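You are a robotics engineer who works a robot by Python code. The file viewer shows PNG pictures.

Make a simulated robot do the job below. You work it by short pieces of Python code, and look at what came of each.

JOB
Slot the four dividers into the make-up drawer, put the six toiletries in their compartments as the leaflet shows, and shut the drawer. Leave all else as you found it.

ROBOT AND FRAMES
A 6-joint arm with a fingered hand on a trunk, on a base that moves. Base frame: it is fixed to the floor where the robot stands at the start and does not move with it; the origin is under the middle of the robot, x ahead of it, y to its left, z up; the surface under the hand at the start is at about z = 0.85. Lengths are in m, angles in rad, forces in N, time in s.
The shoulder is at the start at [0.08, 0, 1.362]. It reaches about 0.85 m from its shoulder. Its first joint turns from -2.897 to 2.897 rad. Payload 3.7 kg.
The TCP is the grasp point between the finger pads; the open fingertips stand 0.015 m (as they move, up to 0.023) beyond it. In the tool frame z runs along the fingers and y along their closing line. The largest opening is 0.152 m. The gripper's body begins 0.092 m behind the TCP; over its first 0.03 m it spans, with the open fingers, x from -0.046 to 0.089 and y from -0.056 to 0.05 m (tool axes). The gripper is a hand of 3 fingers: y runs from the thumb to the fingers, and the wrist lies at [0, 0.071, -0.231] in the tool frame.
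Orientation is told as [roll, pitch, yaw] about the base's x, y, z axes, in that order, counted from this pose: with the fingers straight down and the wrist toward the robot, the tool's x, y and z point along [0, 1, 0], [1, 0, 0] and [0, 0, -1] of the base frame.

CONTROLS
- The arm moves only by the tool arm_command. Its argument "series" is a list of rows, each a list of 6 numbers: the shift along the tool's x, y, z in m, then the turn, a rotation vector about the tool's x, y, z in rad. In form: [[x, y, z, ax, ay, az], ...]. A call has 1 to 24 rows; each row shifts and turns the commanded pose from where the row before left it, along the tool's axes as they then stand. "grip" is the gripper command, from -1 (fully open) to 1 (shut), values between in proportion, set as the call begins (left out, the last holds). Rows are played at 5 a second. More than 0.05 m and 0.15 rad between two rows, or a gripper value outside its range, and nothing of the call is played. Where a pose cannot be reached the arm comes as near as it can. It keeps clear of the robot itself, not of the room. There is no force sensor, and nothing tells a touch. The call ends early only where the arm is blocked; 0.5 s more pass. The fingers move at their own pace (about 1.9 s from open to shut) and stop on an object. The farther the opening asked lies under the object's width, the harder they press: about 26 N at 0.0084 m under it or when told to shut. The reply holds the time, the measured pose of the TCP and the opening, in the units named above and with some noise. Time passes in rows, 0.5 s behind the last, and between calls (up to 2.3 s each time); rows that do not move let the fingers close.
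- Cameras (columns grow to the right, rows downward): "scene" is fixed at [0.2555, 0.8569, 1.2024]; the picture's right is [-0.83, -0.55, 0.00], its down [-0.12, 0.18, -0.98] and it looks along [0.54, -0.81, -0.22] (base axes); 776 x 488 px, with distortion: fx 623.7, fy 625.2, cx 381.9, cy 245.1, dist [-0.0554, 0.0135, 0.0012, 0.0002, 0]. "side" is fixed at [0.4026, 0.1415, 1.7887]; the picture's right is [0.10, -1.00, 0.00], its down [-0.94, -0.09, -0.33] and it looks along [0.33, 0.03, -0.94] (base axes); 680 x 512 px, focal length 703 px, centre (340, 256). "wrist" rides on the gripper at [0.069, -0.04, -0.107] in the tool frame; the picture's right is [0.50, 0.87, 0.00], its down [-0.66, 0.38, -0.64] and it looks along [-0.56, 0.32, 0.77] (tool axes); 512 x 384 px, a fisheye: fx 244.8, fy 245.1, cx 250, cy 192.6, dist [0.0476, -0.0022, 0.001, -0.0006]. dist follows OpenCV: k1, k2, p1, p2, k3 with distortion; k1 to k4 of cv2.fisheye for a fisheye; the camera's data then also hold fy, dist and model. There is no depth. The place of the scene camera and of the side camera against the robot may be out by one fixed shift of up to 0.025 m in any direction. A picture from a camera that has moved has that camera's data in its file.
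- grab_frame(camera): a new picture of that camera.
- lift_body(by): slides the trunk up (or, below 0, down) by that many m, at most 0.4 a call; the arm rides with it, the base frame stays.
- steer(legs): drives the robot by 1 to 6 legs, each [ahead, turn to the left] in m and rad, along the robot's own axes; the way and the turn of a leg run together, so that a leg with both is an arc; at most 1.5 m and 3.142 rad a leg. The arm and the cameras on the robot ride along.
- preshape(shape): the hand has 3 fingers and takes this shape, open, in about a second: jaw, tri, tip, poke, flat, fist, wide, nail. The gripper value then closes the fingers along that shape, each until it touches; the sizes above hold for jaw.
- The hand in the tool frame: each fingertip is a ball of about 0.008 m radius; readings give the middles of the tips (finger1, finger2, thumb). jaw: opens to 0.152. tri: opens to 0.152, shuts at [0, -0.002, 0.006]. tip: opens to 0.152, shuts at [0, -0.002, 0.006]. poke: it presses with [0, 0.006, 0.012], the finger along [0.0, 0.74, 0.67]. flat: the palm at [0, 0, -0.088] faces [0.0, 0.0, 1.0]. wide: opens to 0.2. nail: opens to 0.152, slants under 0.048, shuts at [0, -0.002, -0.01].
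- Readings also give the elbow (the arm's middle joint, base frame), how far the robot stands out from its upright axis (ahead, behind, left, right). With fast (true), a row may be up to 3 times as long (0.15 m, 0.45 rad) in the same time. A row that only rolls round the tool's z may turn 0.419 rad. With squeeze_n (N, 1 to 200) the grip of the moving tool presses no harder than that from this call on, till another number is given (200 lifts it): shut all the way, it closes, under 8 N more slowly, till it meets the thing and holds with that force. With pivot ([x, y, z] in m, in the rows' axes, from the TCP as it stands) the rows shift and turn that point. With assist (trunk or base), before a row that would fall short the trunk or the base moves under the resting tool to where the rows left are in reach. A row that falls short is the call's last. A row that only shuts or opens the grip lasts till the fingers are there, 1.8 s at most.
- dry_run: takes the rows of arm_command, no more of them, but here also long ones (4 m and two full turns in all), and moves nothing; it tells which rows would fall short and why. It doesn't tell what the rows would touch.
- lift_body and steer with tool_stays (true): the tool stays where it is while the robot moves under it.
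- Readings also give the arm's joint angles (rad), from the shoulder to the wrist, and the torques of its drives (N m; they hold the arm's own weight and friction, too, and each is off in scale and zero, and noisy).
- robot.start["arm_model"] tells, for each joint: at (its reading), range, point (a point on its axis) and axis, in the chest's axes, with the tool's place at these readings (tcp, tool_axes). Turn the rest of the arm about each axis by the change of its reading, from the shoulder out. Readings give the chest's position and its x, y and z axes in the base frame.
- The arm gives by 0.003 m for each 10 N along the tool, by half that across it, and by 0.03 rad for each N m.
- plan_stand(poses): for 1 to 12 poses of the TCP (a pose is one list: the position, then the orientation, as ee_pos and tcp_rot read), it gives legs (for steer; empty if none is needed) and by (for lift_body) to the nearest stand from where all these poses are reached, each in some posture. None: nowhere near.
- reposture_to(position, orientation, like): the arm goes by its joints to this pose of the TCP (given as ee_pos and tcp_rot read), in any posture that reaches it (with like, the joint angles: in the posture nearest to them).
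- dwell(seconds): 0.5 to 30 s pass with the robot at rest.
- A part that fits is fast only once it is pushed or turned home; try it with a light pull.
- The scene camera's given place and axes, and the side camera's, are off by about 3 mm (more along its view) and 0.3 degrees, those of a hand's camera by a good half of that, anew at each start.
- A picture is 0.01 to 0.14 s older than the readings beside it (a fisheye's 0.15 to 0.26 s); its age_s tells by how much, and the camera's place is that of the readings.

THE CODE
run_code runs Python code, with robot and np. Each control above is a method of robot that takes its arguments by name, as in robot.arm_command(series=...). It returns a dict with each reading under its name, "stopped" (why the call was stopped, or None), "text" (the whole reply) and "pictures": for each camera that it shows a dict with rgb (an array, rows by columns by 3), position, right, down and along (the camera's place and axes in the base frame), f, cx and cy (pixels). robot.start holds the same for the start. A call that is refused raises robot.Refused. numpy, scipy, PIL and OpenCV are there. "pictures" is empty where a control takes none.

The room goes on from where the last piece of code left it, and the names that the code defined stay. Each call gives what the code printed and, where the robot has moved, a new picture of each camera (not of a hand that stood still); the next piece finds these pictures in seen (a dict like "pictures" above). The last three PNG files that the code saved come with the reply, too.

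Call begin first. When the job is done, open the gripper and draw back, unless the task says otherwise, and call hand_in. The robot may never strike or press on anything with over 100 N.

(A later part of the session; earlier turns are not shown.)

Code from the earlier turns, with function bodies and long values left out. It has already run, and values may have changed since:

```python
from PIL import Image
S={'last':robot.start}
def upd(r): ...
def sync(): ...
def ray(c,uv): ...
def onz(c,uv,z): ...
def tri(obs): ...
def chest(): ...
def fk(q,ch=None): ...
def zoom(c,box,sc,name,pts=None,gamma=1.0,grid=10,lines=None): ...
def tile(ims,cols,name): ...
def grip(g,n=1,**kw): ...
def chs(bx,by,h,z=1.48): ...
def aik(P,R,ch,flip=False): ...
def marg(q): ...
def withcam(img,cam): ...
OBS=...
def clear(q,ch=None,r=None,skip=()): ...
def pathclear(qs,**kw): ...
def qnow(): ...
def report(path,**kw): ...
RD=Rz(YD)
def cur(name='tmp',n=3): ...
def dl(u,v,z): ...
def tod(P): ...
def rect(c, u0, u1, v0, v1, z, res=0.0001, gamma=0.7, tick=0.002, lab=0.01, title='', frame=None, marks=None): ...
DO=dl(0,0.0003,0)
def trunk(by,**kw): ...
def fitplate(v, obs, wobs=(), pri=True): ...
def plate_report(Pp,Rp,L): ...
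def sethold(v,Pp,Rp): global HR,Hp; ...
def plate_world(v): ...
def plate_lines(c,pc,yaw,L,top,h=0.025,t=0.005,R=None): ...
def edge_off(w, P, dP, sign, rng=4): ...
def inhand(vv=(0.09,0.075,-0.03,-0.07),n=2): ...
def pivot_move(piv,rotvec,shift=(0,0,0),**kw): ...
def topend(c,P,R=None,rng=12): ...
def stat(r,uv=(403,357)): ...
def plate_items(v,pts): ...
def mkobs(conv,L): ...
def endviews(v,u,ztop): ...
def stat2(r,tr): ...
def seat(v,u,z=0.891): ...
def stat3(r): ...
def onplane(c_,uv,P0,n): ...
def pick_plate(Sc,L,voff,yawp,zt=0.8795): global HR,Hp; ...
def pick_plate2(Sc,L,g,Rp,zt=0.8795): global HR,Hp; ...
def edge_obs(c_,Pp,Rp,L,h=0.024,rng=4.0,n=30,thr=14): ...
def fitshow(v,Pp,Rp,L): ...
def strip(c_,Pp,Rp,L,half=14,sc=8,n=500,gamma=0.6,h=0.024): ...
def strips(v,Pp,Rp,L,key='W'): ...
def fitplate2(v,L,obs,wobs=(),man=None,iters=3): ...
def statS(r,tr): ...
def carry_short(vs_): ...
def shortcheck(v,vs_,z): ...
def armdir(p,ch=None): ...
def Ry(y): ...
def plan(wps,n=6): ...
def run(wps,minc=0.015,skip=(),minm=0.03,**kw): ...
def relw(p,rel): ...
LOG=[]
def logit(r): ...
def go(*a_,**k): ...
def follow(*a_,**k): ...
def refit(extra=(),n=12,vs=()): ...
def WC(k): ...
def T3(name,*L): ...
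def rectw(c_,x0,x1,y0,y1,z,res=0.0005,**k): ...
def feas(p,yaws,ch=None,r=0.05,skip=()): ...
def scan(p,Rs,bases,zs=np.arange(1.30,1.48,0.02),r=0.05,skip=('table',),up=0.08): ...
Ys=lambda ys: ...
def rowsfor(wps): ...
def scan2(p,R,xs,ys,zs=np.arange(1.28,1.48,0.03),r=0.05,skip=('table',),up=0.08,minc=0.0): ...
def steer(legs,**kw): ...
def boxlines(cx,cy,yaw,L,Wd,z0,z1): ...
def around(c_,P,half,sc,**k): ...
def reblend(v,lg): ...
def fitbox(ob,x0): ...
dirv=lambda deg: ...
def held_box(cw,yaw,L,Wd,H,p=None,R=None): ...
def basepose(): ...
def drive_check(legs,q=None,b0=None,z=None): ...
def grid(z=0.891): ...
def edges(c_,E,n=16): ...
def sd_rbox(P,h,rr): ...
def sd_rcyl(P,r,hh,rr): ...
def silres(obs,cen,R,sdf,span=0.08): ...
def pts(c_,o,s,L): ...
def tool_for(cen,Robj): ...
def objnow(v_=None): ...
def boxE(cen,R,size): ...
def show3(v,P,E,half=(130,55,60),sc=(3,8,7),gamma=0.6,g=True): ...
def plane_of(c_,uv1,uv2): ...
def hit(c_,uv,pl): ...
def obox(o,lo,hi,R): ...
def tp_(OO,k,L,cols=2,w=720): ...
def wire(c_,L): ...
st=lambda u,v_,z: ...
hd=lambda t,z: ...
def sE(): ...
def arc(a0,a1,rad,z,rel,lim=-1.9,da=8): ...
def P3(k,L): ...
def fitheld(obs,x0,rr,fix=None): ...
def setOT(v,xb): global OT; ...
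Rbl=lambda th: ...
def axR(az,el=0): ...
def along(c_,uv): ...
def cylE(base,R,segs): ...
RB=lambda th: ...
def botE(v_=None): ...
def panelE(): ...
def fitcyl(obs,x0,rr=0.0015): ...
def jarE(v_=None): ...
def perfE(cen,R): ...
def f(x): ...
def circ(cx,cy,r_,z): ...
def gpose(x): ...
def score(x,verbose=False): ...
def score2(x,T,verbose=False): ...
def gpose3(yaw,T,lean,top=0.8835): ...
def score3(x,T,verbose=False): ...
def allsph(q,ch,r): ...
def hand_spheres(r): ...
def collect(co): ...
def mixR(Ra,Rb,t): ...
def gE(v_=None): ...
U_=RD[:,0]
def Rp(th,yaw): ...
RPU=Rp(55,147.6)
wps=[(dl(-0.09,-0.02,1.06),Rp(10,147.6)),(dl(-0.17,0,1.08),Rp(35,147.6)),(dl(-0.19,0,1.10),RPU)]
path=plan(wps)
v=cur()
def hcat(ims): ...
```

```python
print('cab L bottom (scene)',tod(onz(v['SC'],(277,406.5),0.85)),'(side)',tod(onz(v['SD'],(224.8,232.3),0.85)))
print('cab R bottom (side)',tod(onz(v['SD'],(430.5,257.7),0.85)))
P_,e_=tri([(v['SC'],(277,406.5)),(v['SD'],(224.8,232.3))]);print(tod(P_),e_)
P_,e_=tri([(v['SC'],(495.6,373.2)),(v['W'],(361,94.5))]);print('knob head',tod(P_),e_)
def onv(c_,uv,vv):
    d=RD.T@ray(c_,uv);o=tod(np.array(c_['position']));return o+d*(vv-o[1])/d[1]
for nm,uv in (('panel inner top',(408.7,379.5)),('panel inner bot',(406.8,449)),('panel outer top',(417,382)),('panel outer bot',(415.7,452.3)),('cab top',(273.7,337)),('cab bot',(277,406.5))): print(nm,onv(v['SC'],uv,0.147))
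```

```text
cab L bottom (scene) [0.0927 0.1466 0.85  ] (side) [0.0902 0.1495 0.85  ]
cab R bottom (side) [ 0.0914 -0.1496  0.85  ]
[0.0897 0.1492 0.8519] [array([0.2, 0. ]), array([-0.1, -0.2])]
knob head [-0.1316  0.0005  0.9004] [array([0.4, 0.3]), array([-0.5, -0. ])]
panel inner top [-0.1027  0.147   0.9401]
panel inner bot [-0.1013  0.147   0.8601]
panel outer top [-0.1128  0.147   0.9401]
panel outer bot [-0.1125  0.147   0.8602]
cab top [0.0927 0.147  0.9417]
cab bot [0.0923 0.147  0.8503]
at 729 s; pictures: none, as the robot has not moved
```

```python
P_,e_=tri([(v['SC'],(231.5,345.5)),(v['SD'],(166,196.5))]);print('slab corner',tod(P_),e_)
P_,e_=tri([(v['SC'],(223.5,335)),(v['SD'],(168,185))]);print('leaflet corner',tod(P_),e_)
for nm in ('cab','cabbody','leaf'):
    print(nm,[c_.cell_contents for c_ in OBS[nm].__closure__])
E_=[(dl(0.082,0.2,0.954),dl(0.082,-0.2,0.954)),(dl(0.082,0.2,0.942),dl(0.082,-0.2,0.942)),(dl(0.092,0.149,0.85),dl(0.092,0.149,0.942)),(dl(0.092,-0.149,0.85),dl(0.092,-0.149,0.942))]
zoom(v['SC'],(205,300,325,415),8,None,gamma=0.6,lines=edges(v['SC'],E_)).save('y1.png')
zoom(v['SD'],(155,170,255,245),9,None,gamma=0.6,lines=edges(v['SD'],E_)).save('y2.png')
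```

```text
slab corner [0.0925 0.2125 0.9521] [array([-0.2, -0.1]), array([0.1, 0.1])]
leaflet corner [0.1061 0.2111 0.9608] [array([0.3, 0.1]), array([-0.2, -0.3])]
cab [array([[ 0.9991,  0.0418,  0.    ],
       [-0.0418,  0.9991, -0.    ],
       [-0.    ,  0.    ,  1.    ]]), array([0.8562, 0.1813, 0.946 ]), array([0.1065, 0.2185, 0.011 ])]
cabbody [array([[ 0.9991,  0.0418,  0.    ],
       [-0.0418,  0.9991, -0.    ],
       [-0.    ,  0.    ,  1.    ]]), array([0.8618, 0.1846, 0.895 ]), array([0.101, 0.155, 0.045])]
leaf [array([[ 0.8653,  0.0418,  0.4996],
       [-0.0362,  0.9991, -0.0209],
       [-0.5   ,  0.    ,  0.866 ]]), array([0.8674, 0.1843, 1.0746]), array([0.035 , 0.215 , 0.1525])]
at 729 s; pictures: y1.png, y2.png
```

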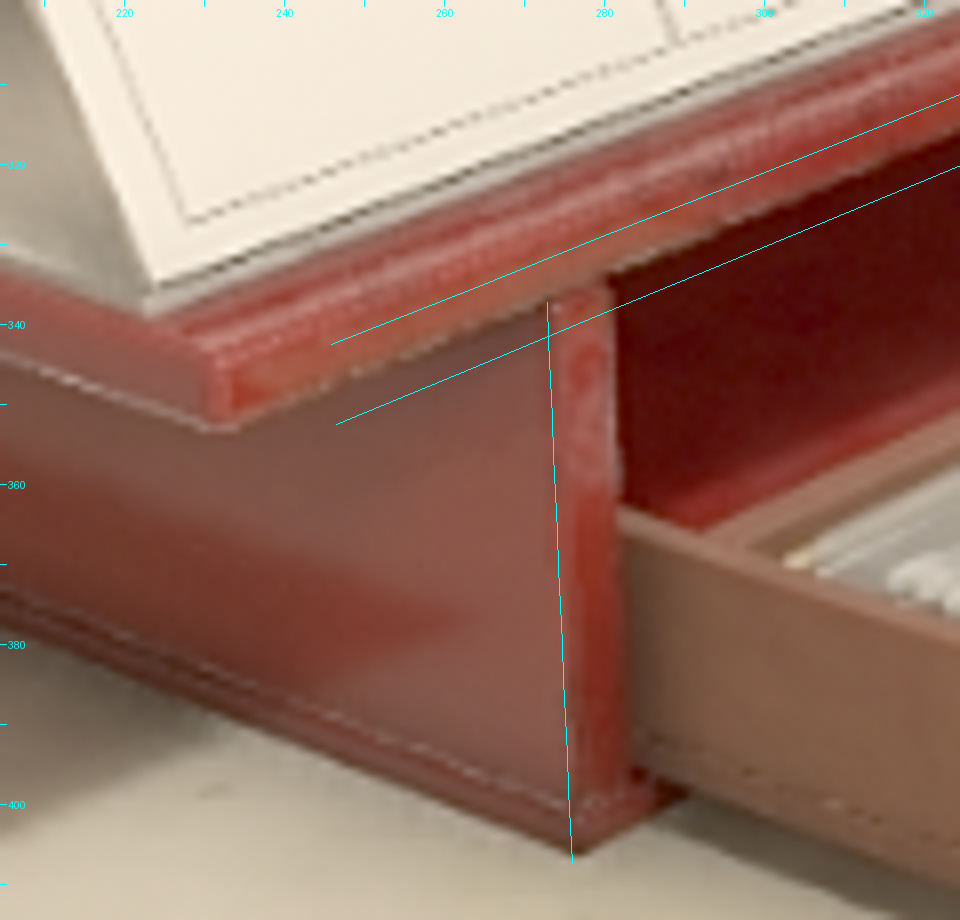

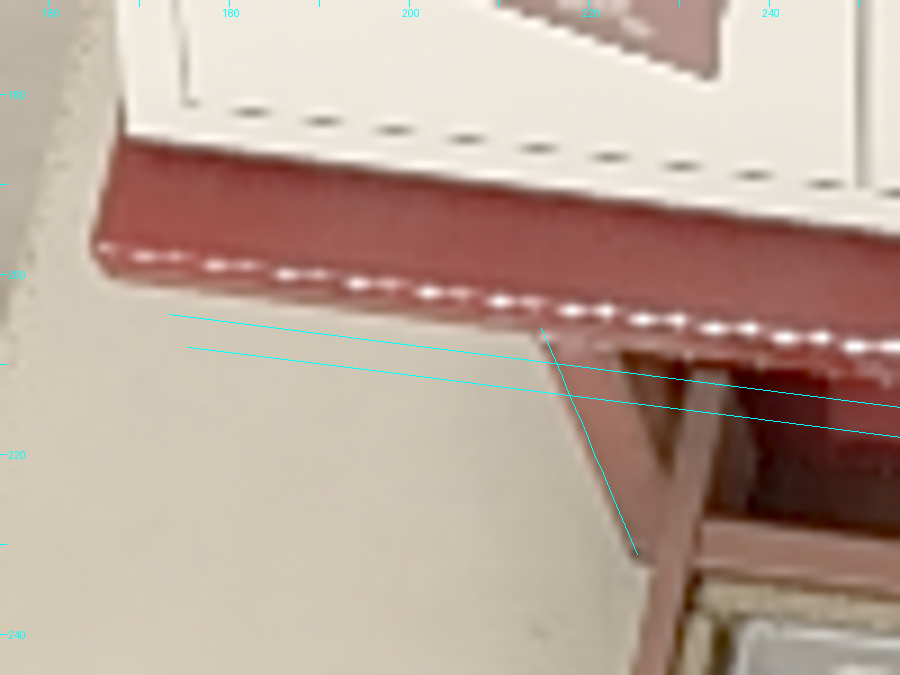

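```python
OBS['cab']=obox(DO*[1,1,0],[0.091,-0.222,0.941],[0.31,0.215,0.956],RD)
OBS['cabbody']=obox(DO*[1,1,0],[0.091,-0.152,0.85],[0.31,0.152,0.942],RD)
print(DO, dl(0,0,0))
bp=basepose();ch=chs(bp[0],bp[1],bp[2],1.32)
qs=[aik(dl(u,0.002,0.901),RPU,ch) for u in np.linspace(-0.18,0.045,8)]
print([round(marg(q),2) for q in qs],pathclear(qs,ch=ch,r=0.008,skip=('front','knob','perf')))
# clearance of the trunk move itself
q_=qnow();print(clear(q_,ch=ch,r=0.008)[:4])
grip(1.0,squeeze_n=20)
```

```text
[0.653  0.1933 0.    ] [0.653  0.1933 0.    ]
[np.float64(0.42), np.float64(0.55), np.float64(0.67), np.float64(0.71), np.float64(0.68), np.float64(0.64), np.float64(0.6), np.float64(0.55)] [(0.026, 'table', 'fing'), (0.029, 'cabbody', 'fing'), (0.033, 'cab', 'fing'), (0.056, 'leaf', 'fing')]
[(0.048, 'knob', 'fing'), (0.059, 'front', 'fing'), (0.075, 'table', 'fing'), (0.106, 'amber', 'cam')]
w 0.0001 [[0.0054, 0.0028, 0.0055], [-0.0061, 0.0026, 0.0057], [0.0001, -0.007, 0.0057]] None
at 732 s; pictures: scene, wrist, side
```

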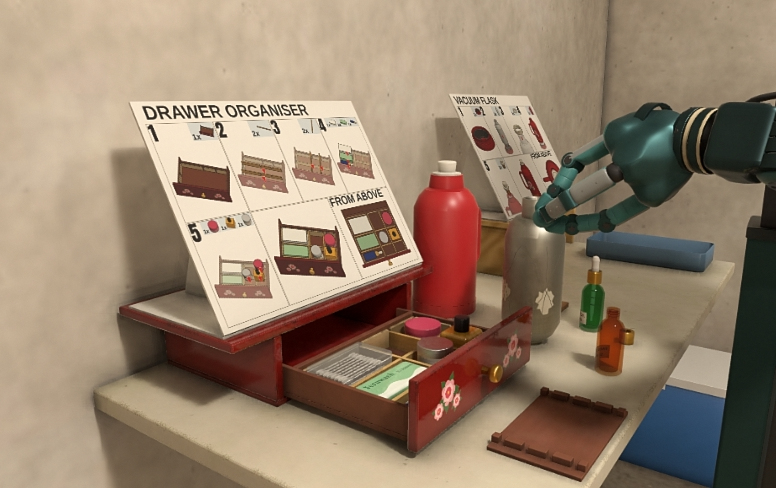

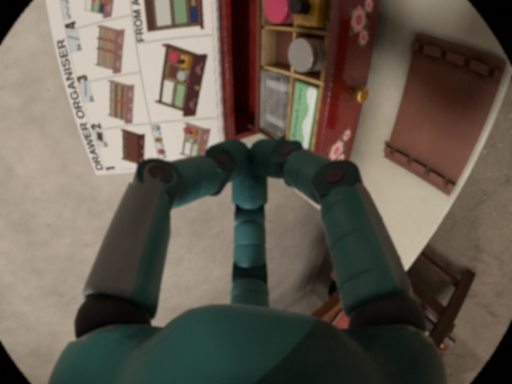

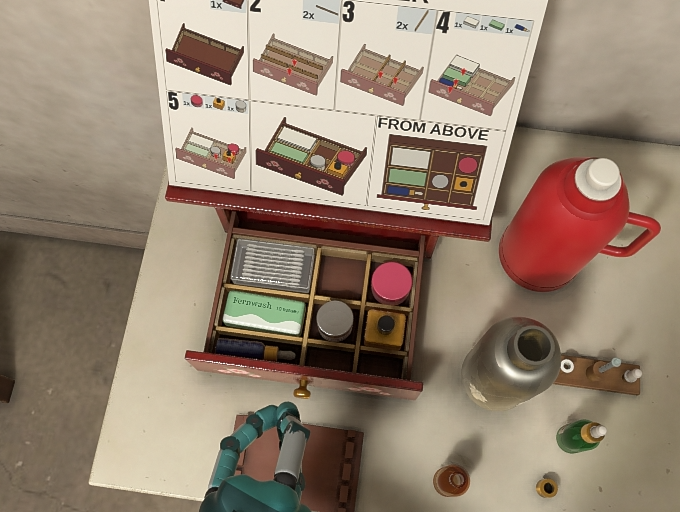

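```python
trunk(-0.14);LOG.clear();sync()
print(tod(S['cp']))
run([(dl(-0.178,0.002,0.93),RPU),(dl(-0.175,0.002,0.904),RPU)],minc=0.012,step=0.015)
v=cur()
print([tod(t) for t in v['T']], v['r']['joint torques'])
kb=dl(-0.1316,0.0005,0.9004)
def kE(du=0): return cylE(kb+du*U_,np.c_[RD[:,1],RD[:,2],RD[:,0]],[(0,0,0.012)])
show3(v,kb-0.015*U_,kE(),half=(100,55,50),sc=(4,8,8),g=False)
```

```text
t 734.3 pos [0.4663, 0.203, 0.9622] rot [-0.621, 0.794, 2.303] w 0.0001 stop None q [0.326, -0.216, 0.0, 2.126, -1.609, -1.616, -1.489]
chest dz -0.14029999999999987
read-cmd [3.1215 1.7606 2.2   ]
[-0.187   0.0019  0.9622]
margin 0.40 jump 0.02 [(0.02, 'knob', 'fing'), (0.029, 'table', 'fing'), (0.046, 'front', 'fing'), (0.082, 'amber', 'cam')]
t 735.7 pos [0.4768, 0.2027, 0.9024] rot [-0.612, 0.785, 2.317] w 0.0001 stop None q [0.38, -0.227, 0.0, 1.913, -1.581, -1.564, -1.267]
pose [0.4775 0.2025 0.9032] [-0.6151  0.7862  2.3158] read-cmd [-1.6  0.2 -1.4] [-2.   8.9  0.1]
[array([-0.1742, -0.0014,  0.8958]), array([-0.1706,  0.0084,  0.9006]), array([-0.1672, -0.0006,  0.9038])] [-2.83, 0.07, 0.05, 6.72, -1.32, -0.17, 0.1]
at 736 s; pictures: scene, wrist, side, z1.png, z2.png, z3.png
```

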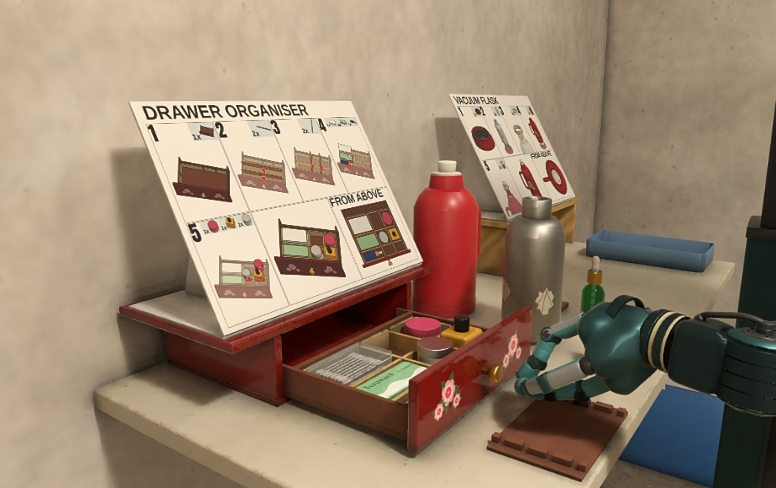

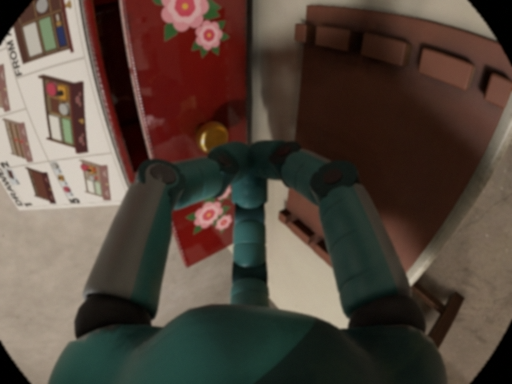

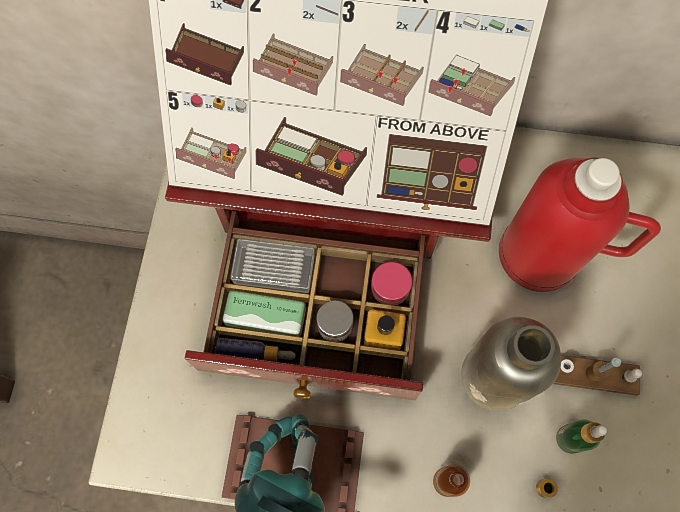

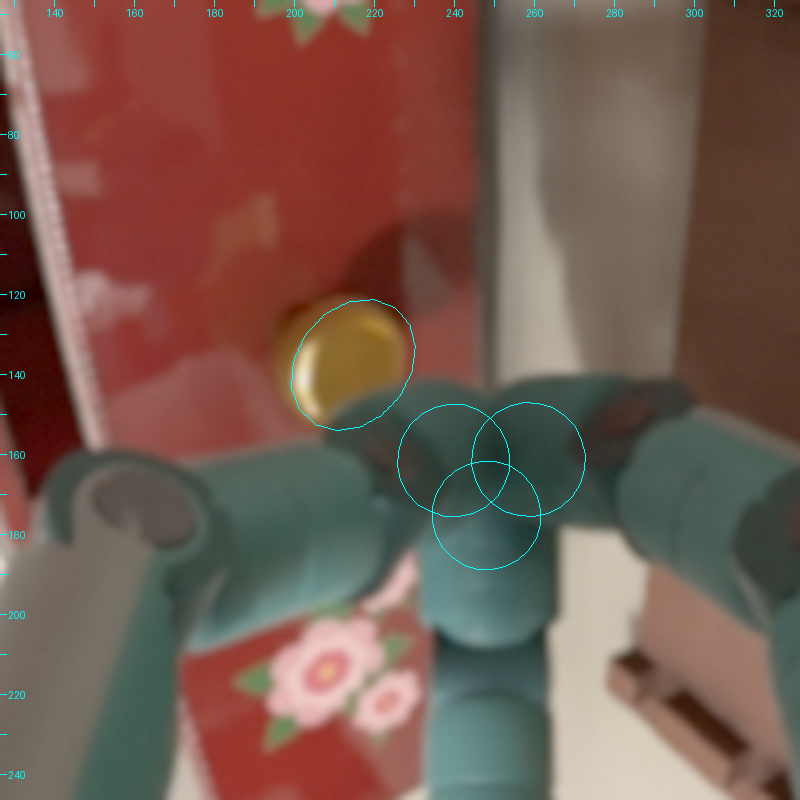

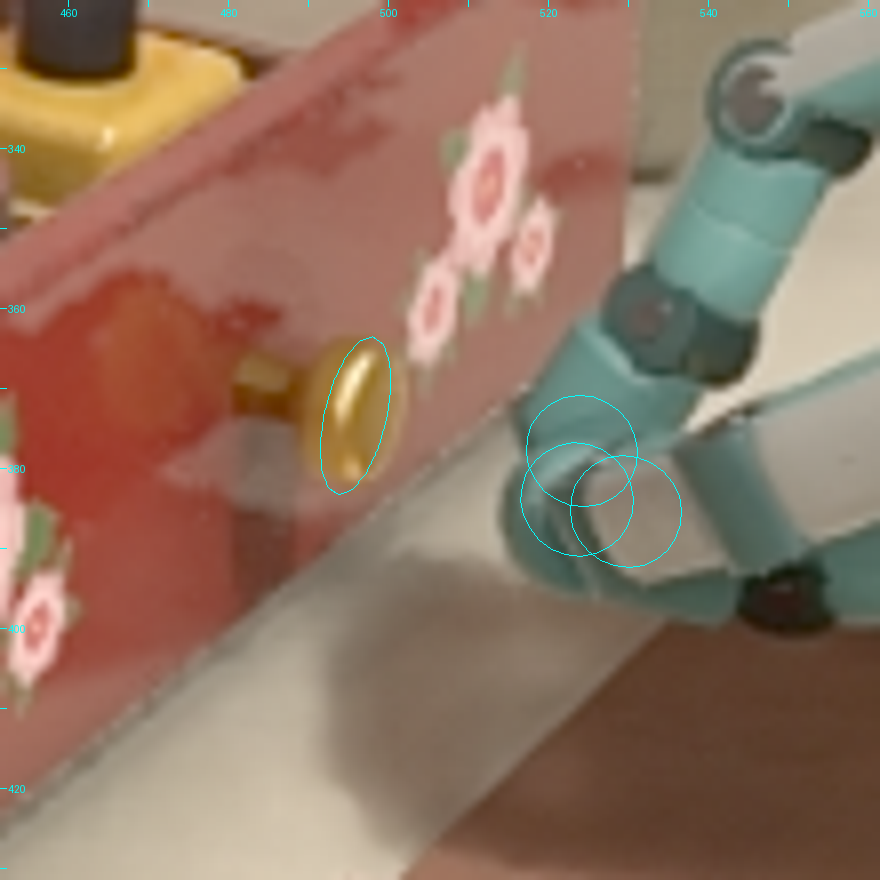

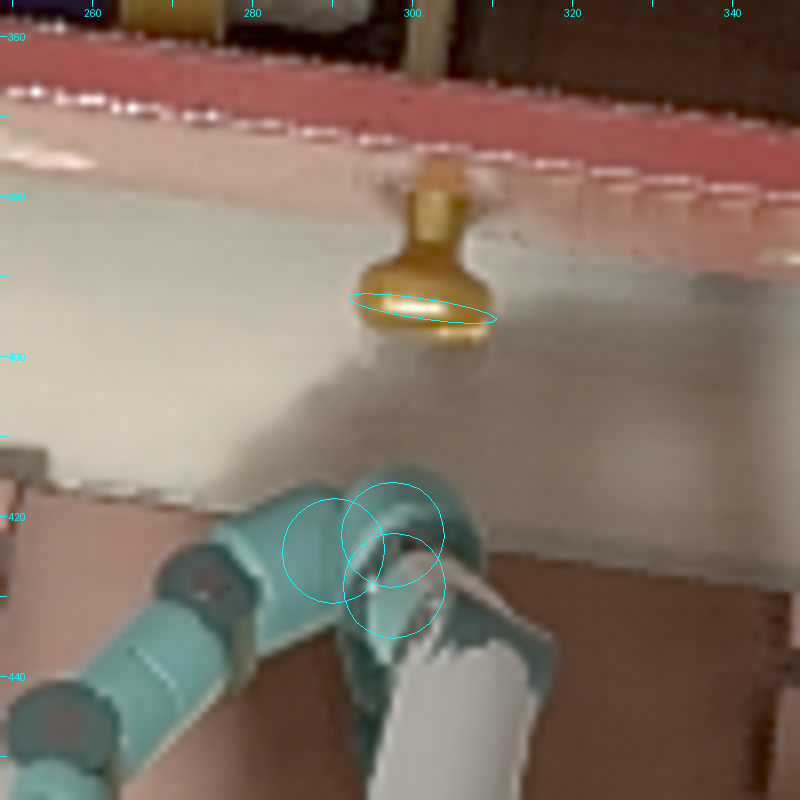

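```python
SK=('front','knob','perf')
run([(dl(-0.165,0.0015,0.902),RPU),(dl(-0.130,0.0015,0.902),RPU)],minc=0.012,skip=SK,step=0.004)
v=cur()
print([tod(t) for t in v['T']], v['r']['joint torques'])
def pE(du):
    return boxE(dl(-0.10725+du,0,0.9003),RD,[0.0105,0.296,0.0805])
cabE=[(dl(0.092,0.149,0.85),dl(0.092,0.149,0.942)),(dl(0.092,-0.149,0.85),dl(0.092,-0.149,0.942)),(dl(0.092,0.2125,0.952),dl(0.092,-0.2125,0.952))]
def shw(v,du,n='y'):
    zoom(v['SC'],(215,270,575,470),2.8,None,gamma=0.7,lines=edges(v['SC'],pE(du)+cabE+kE(du))).save(n+'1.png')
    zoom(v['SD'],(155,180,505,440),2.8,None,gamma=0.7,lines=edges(v['SD'],pE(du)+cabE+kE(du))).save(n+'2.png')
shw(v,0.024)
```

```text
margin 0.45 jump 0.02 [(0.027, 'table', 'fing'), (0.066, 'amber', 'cam'), (0.15, 'flask', 'cam'), (0.205, 'cabbody', 'fing')]
t 738.9 pos [0.5199, 0.2001, 0.8998] rot [-0.608, 0.782, 2.32] w 0.0001 stop None q [0.555, -0.176, 0.0, 1.864, -1.557, -1.389, -1.271]
pose [0.5215 0.2002 0.9008] [-0.6159  0.7854  2.3163] read-cmd [-3.3 -0.1 -2.2] [0.4 9.3 4.5]
[array([-0.1302, -0.0019,  0.8934]), array([-0.1266,  0.008 ,  0.8981]), array([-0.1232, -0.001 ,  0.9014])] [-2.02, 1.96, -0.05, 7.05, -1.58, -0.18, 0.22]
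at 739 s; pictures: scene, wrist, side, y1.png, y2.png
```

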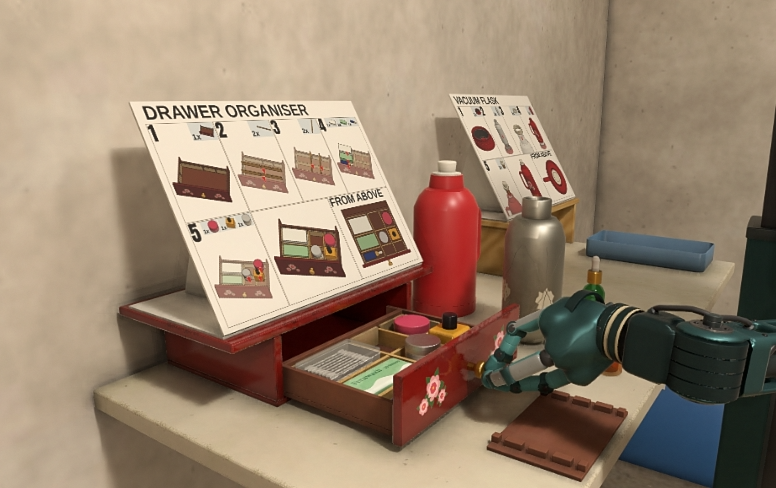

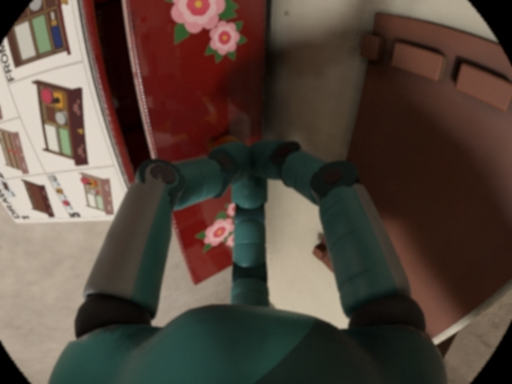

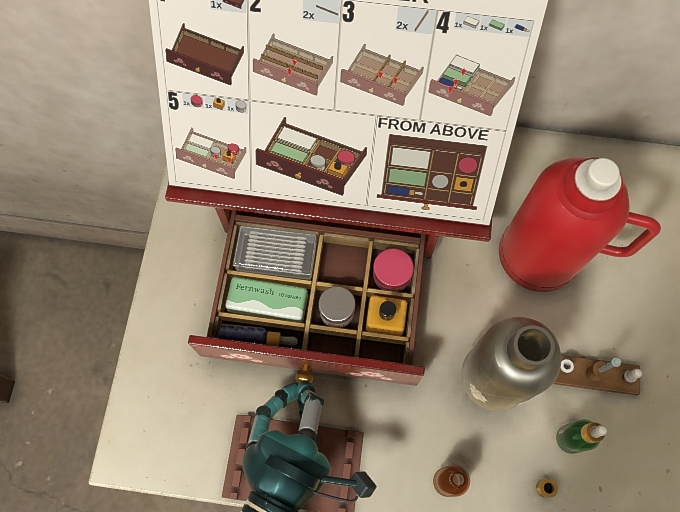

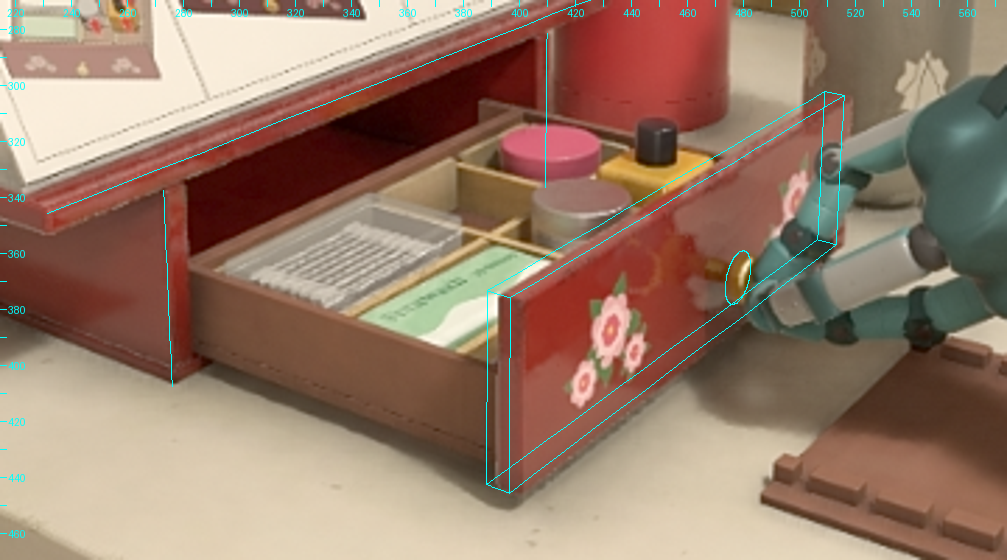

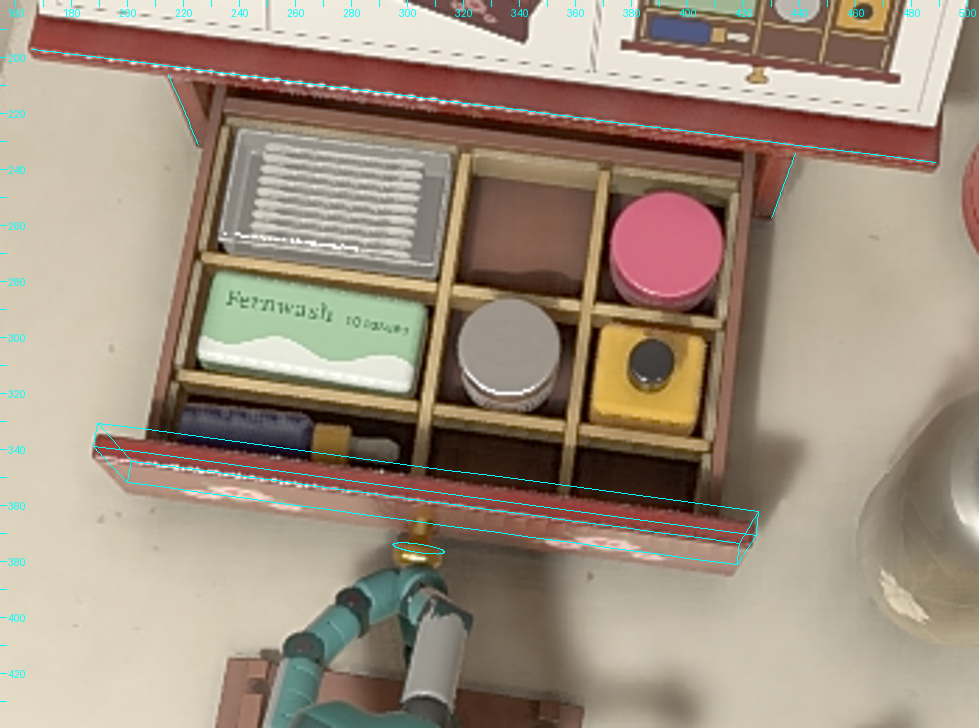

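```python
run([(dl(-0.06,0.0015,0.9035),RPU)],minc=0.012,skip=SK,step=0.005)
v=cur()
print([tod(t) for t in v['T']], v['r']['joint torques'])
shw(v,0.0895,'z')
```

```text
margin 0.66 jump 0.04 [(0.028, 'table', 'fing'), (0.064, 'amber', 'cam'), (0.107, 'flask', 'cam'), (0.135, 'cabbody', 'fing')]
t 742.8 pos [0.5898, 0.1975, 0.9008] rot [-0.609, 0.781, 2.321] w 0.0001 stop None q [0.777, -0.056, 0.0, 1.751, -1.524, -1.171, -1.285]
pose [0.5915 0.1974 0.9022] [-0.6149  0.7849  2.3161] read-cmd [-3.2  0.2 -2.7] [-0.5 10.3  2.1]
[array([-0.0601, -0.0018,  0.8948]), array([-0.0565,  0.0081,  0.8995]), array([-0.0531, -0.0009,  0.9028])] [-2.19, 5.33, 0.03, 8.04, -1.77, 0.11, 0.39]
at 743 s; pictures: scene, wrist, side, z1.png, z2.png
```

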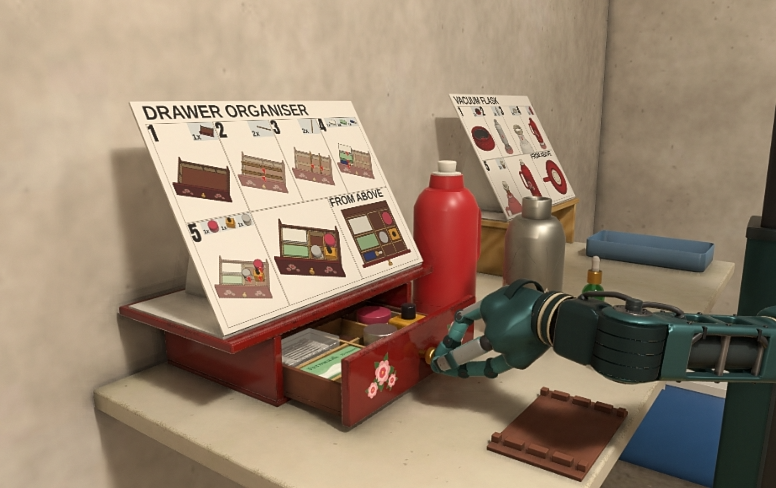

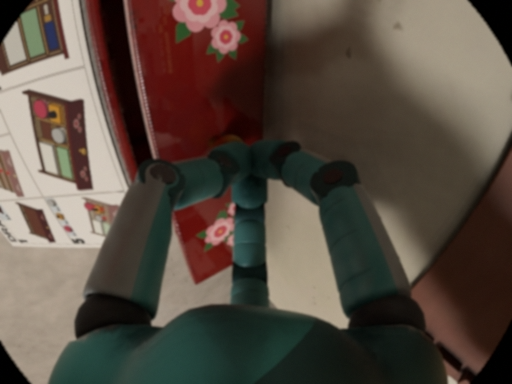

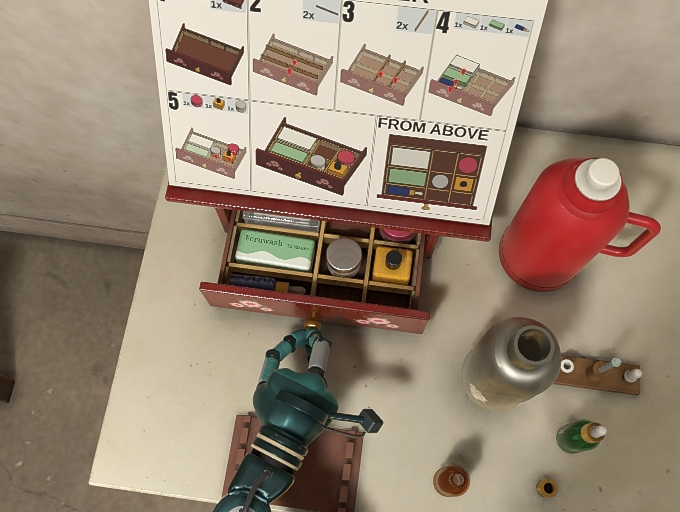

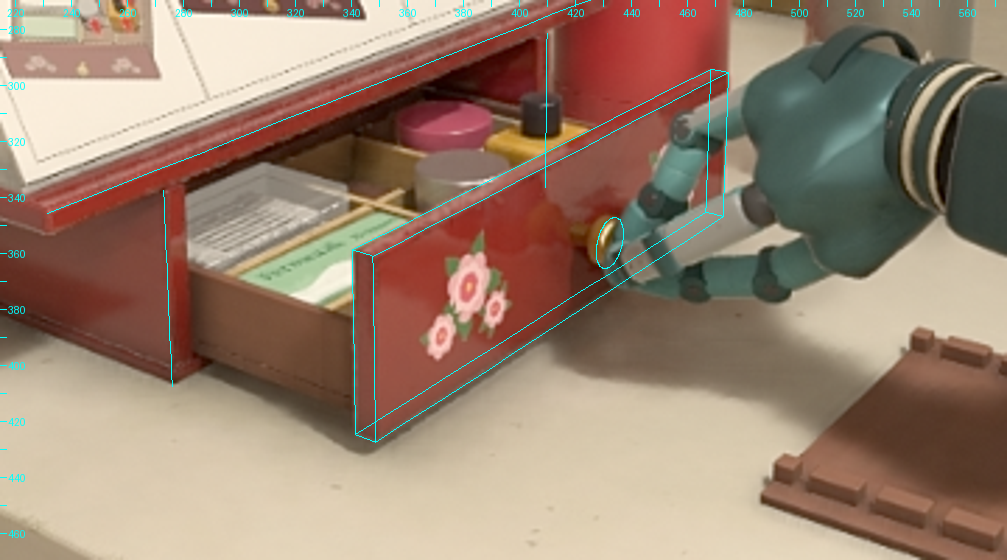

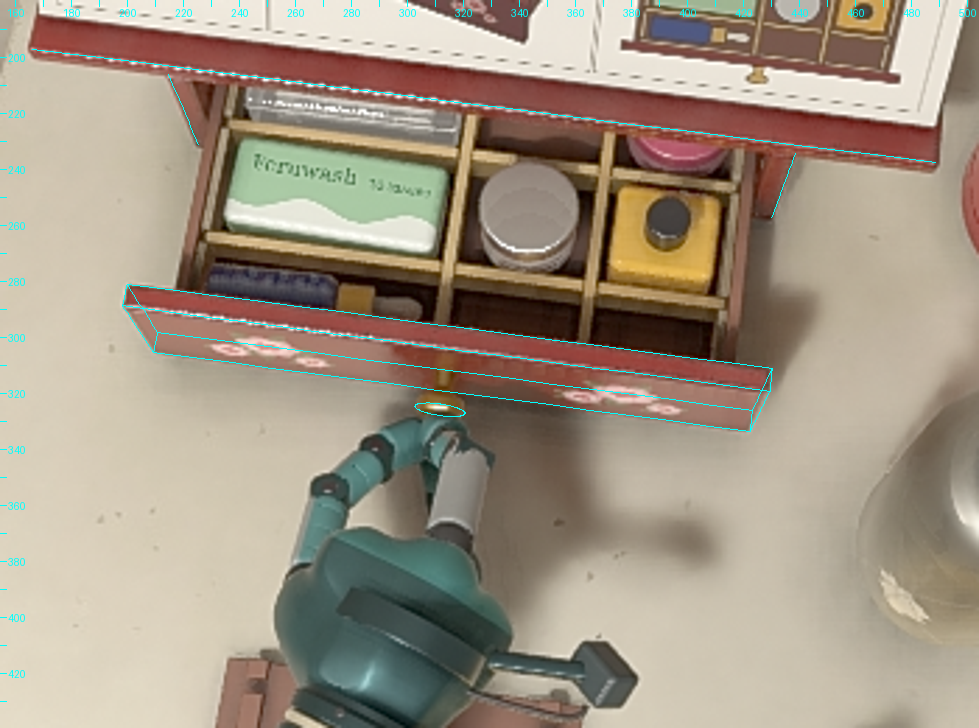

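```python
P_,e_=tri([(v['SC'],(408,303.3)),(v['SD'],(393.8,257))]);print('perfume top',tod(P_),e_)
assert P_[2]<0.936
run([(dl(0.030,0.0015,0.9045),RPU)],minc=0.012,skip=SK,step=0.005)
v=cur()
print([tod(t) for t in v['T']], v['r']['joint torques'])
shw(v,0.1795,'y')
zoom(v['SC'],(262,325,312,415),10,None,gamma=0.6,lines=edges(v['SC'],pE(0.1795))).save('y3.png')
```

```text
perfume top [ 0.0586 -0.0947  0.9268] [array([0.3, 0.1]), array([-0.1, -0.4])]
margin 0.55 jump 0.05 [(0.029, 'table', 'fing'), (0.045, 'cabbody', 'fing'), (0.048, 'cab', 'fing'), (0.069, 'leaf', 'fing')]
t 747.6 pos [0.682, 0.1945, 0.9024] rot [-0.611, 0.781, 2.32] w 0.0001 stop None q [0.972, 0.145, 0.0, 1.508, -1.522, -0.976, -1.248]
pose [0.6823 0.1939 0.9028] [-0.6158  0.7849  2.3154] read-cmd [-0.8  1.  -2.1] [1.2 9.9 2.5]
[array([ 0.0308, -0.0015,  0.8954]), array([0.0344, 0.0084, 0.9001]), array([ 0.0378, -0.0006,  0.9034])] [-2.38, 8.51, 0.08, 7.54, -1.19, 0.03, 0.34]
at 748 s; pictures: scene, wrist, side, y1.png, y2.png, y3.png
```

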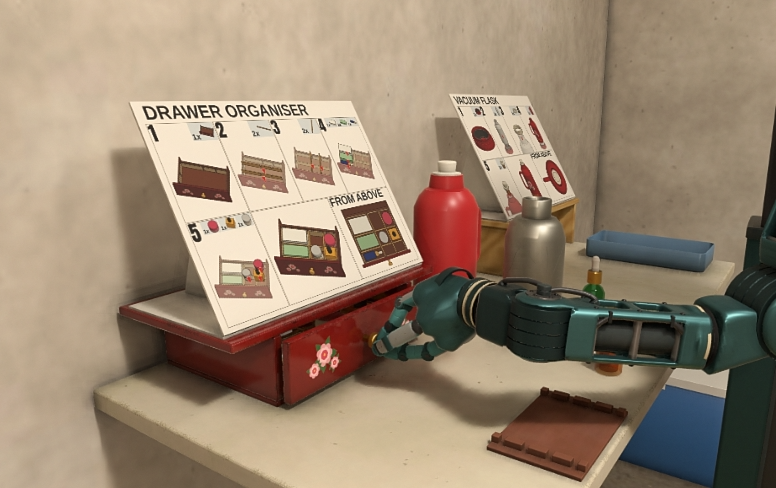

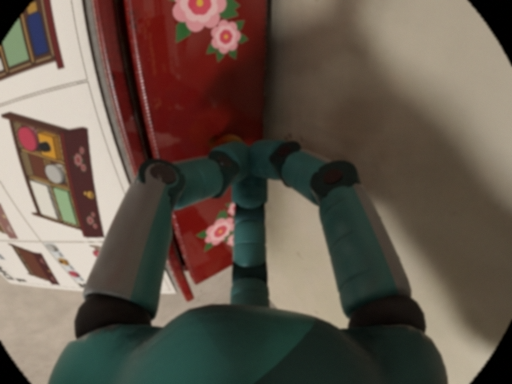

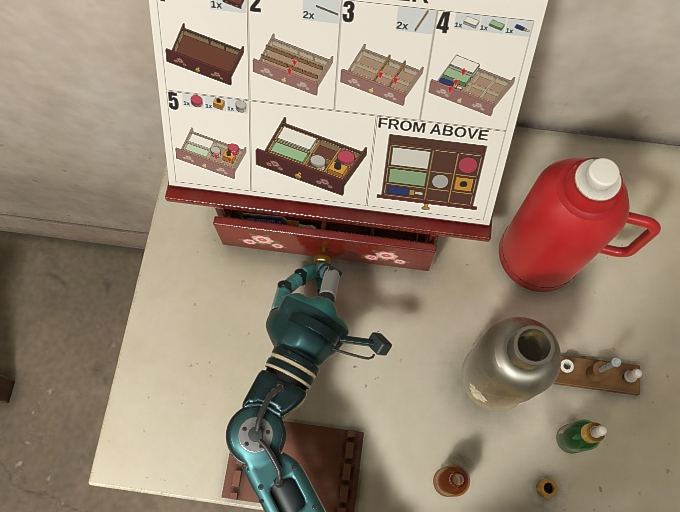

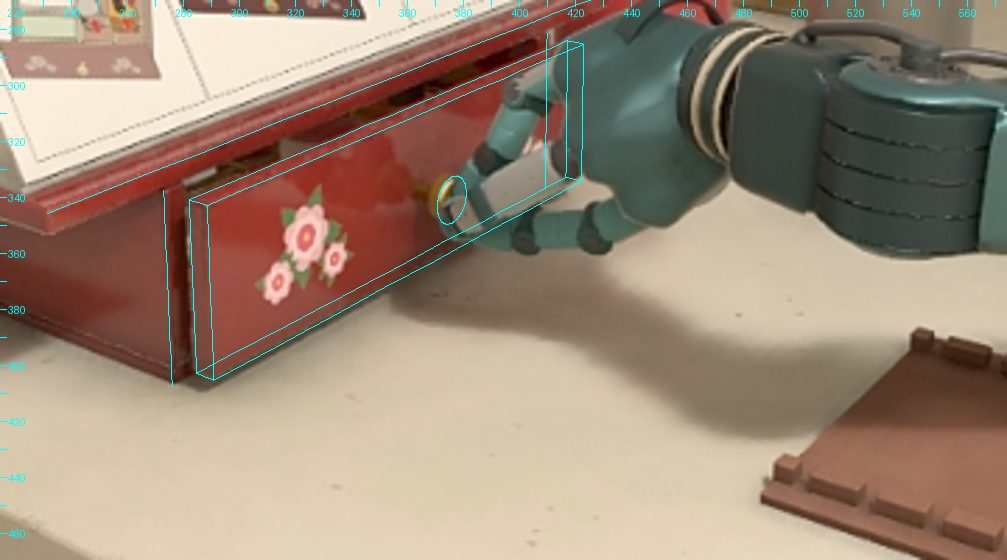

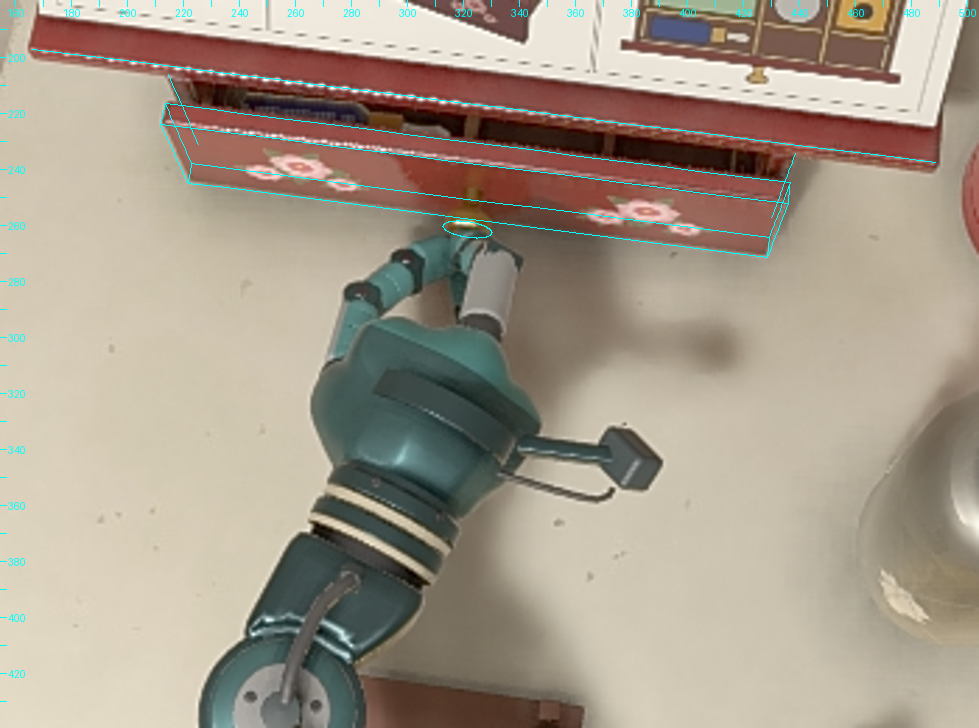

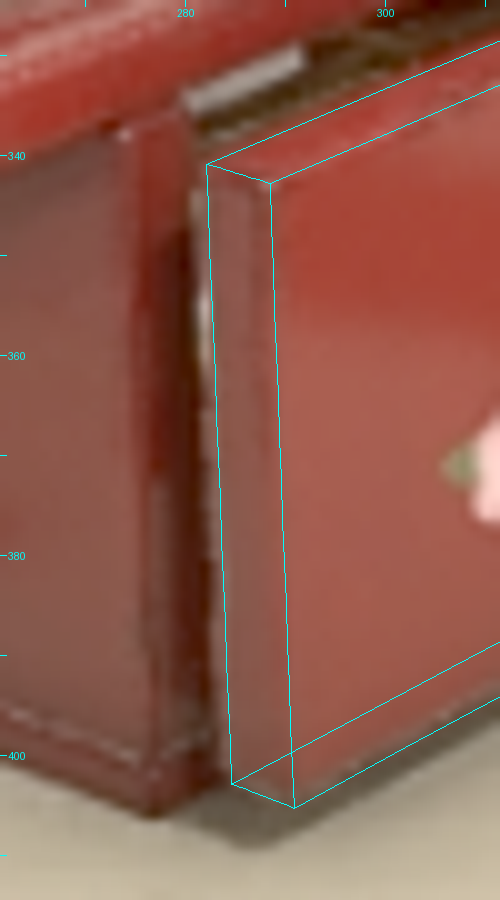

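```python
def Ju():
    q=qnow();ch=chest();J=np.zeros((3,7))
    for i in range(7):
        dq=np.zeros(7);dq[i]=1e-4;J[:,i]=(fk(q+dq,ch)[0]-fk(q-dq,ch)[0])/2e-4
    return J
def tq(n=3):
    o=[]
    for _ in range(n):
        r=upd(robot.grab_frame(camera='scene')) if False else upd(robot.dwell(seconds=0.5));o.append(r['joint torques'])
    return np.mean(o,axis=0)
run([(dl(0.036,0.0015,0.9045),RPU)],minc=0.012,skip=SK,step=0.002)
t0_=tq();J=Ju();ju=J.T@U_;print(ju.round(3),t0_.round(2))
hist=[]
for u in (0.038,0.040,0.042,0.044,0.046,0.048):
    run([(dl(u,0.0015,0.9045),RPU)],minc=0.012,skip=SK,step=0.001)
    dt=tq()-t0_;F=ju@dt/(ju@ju);F3=np.linalg.lstsq(J.T,dt,rcond=None)[0]
    im=robot.grab_frame(camera='scene')['pictures']['scene']
    hist.append((u,im));print('u',u,'F %.1f'%F,(RD.T@F3).round(1),dt.round(2),tod(np.array(S['last']['ee_pos'])))
    if abs(F)>5: break
hcat([zoom(withcam(im,'scene'),(266,328,296,412),7,None,gamma=0.6) for u,im in hist]).save('z1.png')
```

```text
margin 0.54 jump 0.00 [(0.03, 'table', 'fing'), (0.039, 'cabbody', 'fing'), (0.042, 'cab', 'fing'), (0.064, 'leaf', 'fing')]
t 749.1 pos [0.6883, 0.1945, 0.9005] rot [-0.609, 0.782, 2.32] w 0.0001 stop None q [0.983, 0.161, 0.0, 1.491, -1.522, -0.965, -1.246]
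[ 0.176  0.342  0.     0.077 -0.046  0.042  0.027] [-2.22  8.64  0.09  8.01 -1.3  -0.07  0.29]
margin 0.54 jump 0.00 [(0.03, 'table', 'fing'), (0.037, 'cabbody', 'fing'), (0.04, 'cab', 'fing'), (0.062, 'leaf', 'fing')]
t 751.3 pos [0.6895, 0.1935, 0.9015] rot [-0.612, 0.782, 2.32] w 0.0001 stop None q [0.986, 0.164, 0.0, 1.485, -1.525, -0.96, -1.243]
u 0.038 F -0.4 [ 0.7  0.6 -0.8] [-0.21 -0.01  0.17 -0.27  0.18  0.13  0.03] [0.0365 0.0018 0.9015]
margin 0.54 jump 0.00 [(0.03, 'table', 'fing'), (0.035, 'cabbody', 'fing'), (0.038, 'cab', 'fing'), (0.06, 'leaf', 'fing')]
t 753.5 pos [0.6914, 0.1935, 0.9014] rot [-0.609, 0.782, 2.32] w 0.0001 stop None q [0.988, 0.169, 0.0, 1.478, -1.525, -0.958, -1.243]
u 0.04 F 1.4 [ 2.7  0.7 -1. ] [ 0.13  0.6   0.04 -0.18  0.11  0.22  0.08] [0.0383 0.0018 0.9013]
margin 0.53 jump 0.00 [(0.03, 'table', 'fing'), (0.033, 'cabbody', 'fing'), (0.036, 'cab', 'fing'), (0.058, 'leaf', 'fing')]
t 755.4 pos [0.6916, 0.1934, 0.9014] rot [-0.61, 0.784, 2.322] w 0.0001 stop None q [0.99, 0.169, 0.0, 1.478, -1.525, -0.958, -1.241]
u 0.042 F 3.4 [ 4.8  0.8 -1.1] [ 0.39  1.33  0.06 -0.11 -0.03  0.29  0.14] [0.0384 0.0017 0.9014]
margin 0.53 jump 0.00 [(0.03, 'table', 'fing'), (0.031, 'cabbody', 'fing'), (0.034, 'cab', 'fing'), (0.056, 'leaf', 'fing')]
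t 757.7 pos [0.6905, 0.1926, 0.9009] rot [-0.609, 0.781, 2.323] w 0.0001 stop None q [0.991, 0.173, 0.0, 1.473, -1.525, -0.955, -1.243]
u 0.044 F 8.3 [ 9.3  1.7 -0.8] [ 0.7   3.28  0.05  0.42 -0.22  0.63  0.36] [0.0376 0.0008 0.9009]
at 759 s; pictures: scene, wrist, side, z1.png
```

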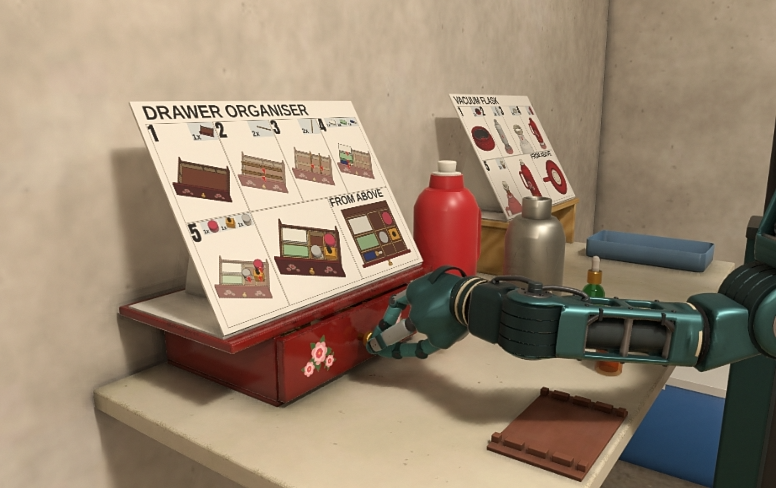

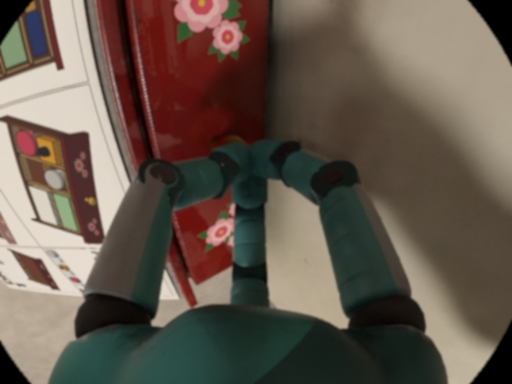

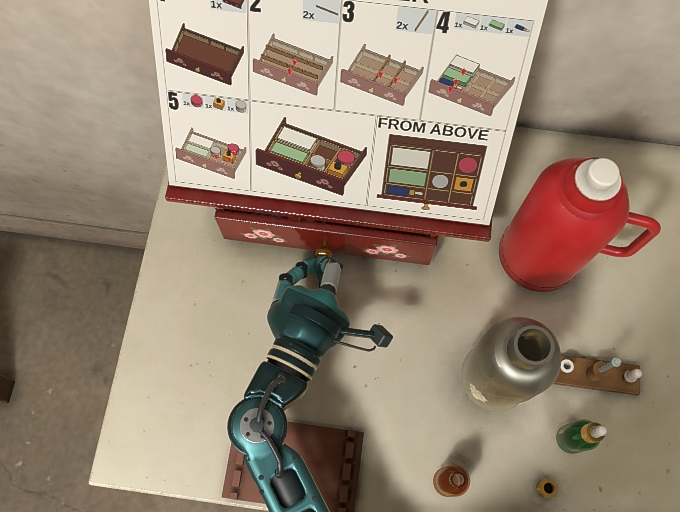

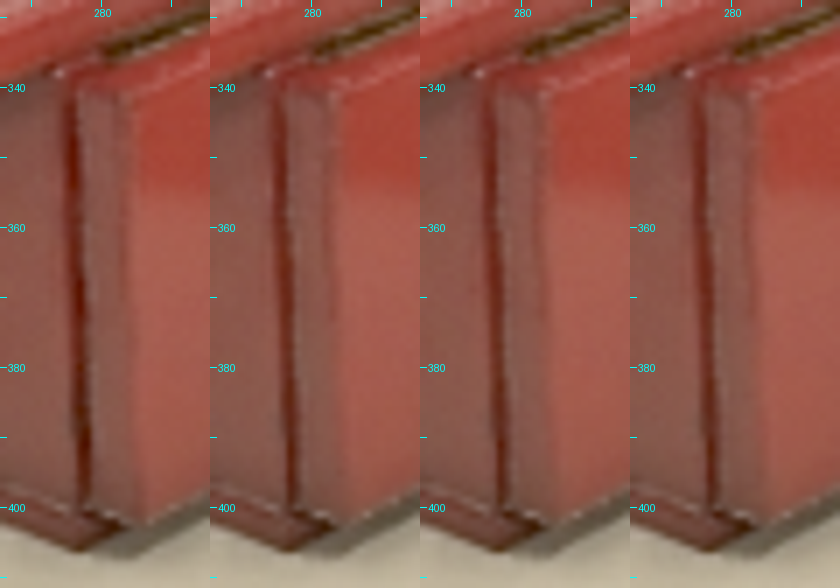

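```python
run([(dl(0.030,0.0015,0.9045),RPU)],minc=0.012,skip=SK,step=0.004)
run([(dl(-0.02,0.0015,0.93),RPU)],minc=0.012,skip=SK,step=0.015)
v=cur(n=5)
hcat([zoom(v['SC'],(262,325,302,415),10,None,gamma=0.6),zoom(v['SC'],(262,325,302,415),10,None,gamma=0.6,lines=edges(v['SC'],pE(0.190)+cabE))]).save('y1.png')
hcat([zoom(v['SD'],(205,195,250,245),10,None,gamma=0.6),zoom(v['SD'],(410,220,455,270),10,None,gamma=0.6)]).save('y2.png')
zoom(v['SD'],(200,190,450,280),4,None,gamma=0.6,lines=edges(v['SD'],pE(0.190)+cabE)).save('y3.png')
```

```text
margin 0.53 jump 0.01 [(0.03, 'table', 'fing'), (0.033, 'cabbody', 'fing'), (0.036, 'cab', 'fing'), (0.058, 'leaf', 'fing')]
t 760.3 pos [0.6839, 0.1939, 0.9002] rot [-0.61, 0.785, 2.32] w 0.0001 stop None q [0.974, 0.148, 0.0, 1.508, -1.524, -0.972, -1.248]
margin 0.58 jump 0.04 [(0.034, 'table', 'fing'), (0.053, 'cabbody', 'fing'), (0.055, 'cab', 'fing'), (0.076, 'leaf', 'fing')]
t 761.7 pos [0.6313, 0.195, 0.9271] rot [-0.61, 0.785, 2.32] w 0.0001 stop None q [0.876, 0.033, 0.0, 1.749, -1.466, -1.079, -1.388]
pose [0.6322 0.1955 0.928 ] [-0.6154  0.7861  2.3154] read-cmd [-1.6 -0.7 -2.8] [-2.2  7.7  1.8]
at 762 s; pictures: scene, wrist, side, y1.png, y2.png, y3.png
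```

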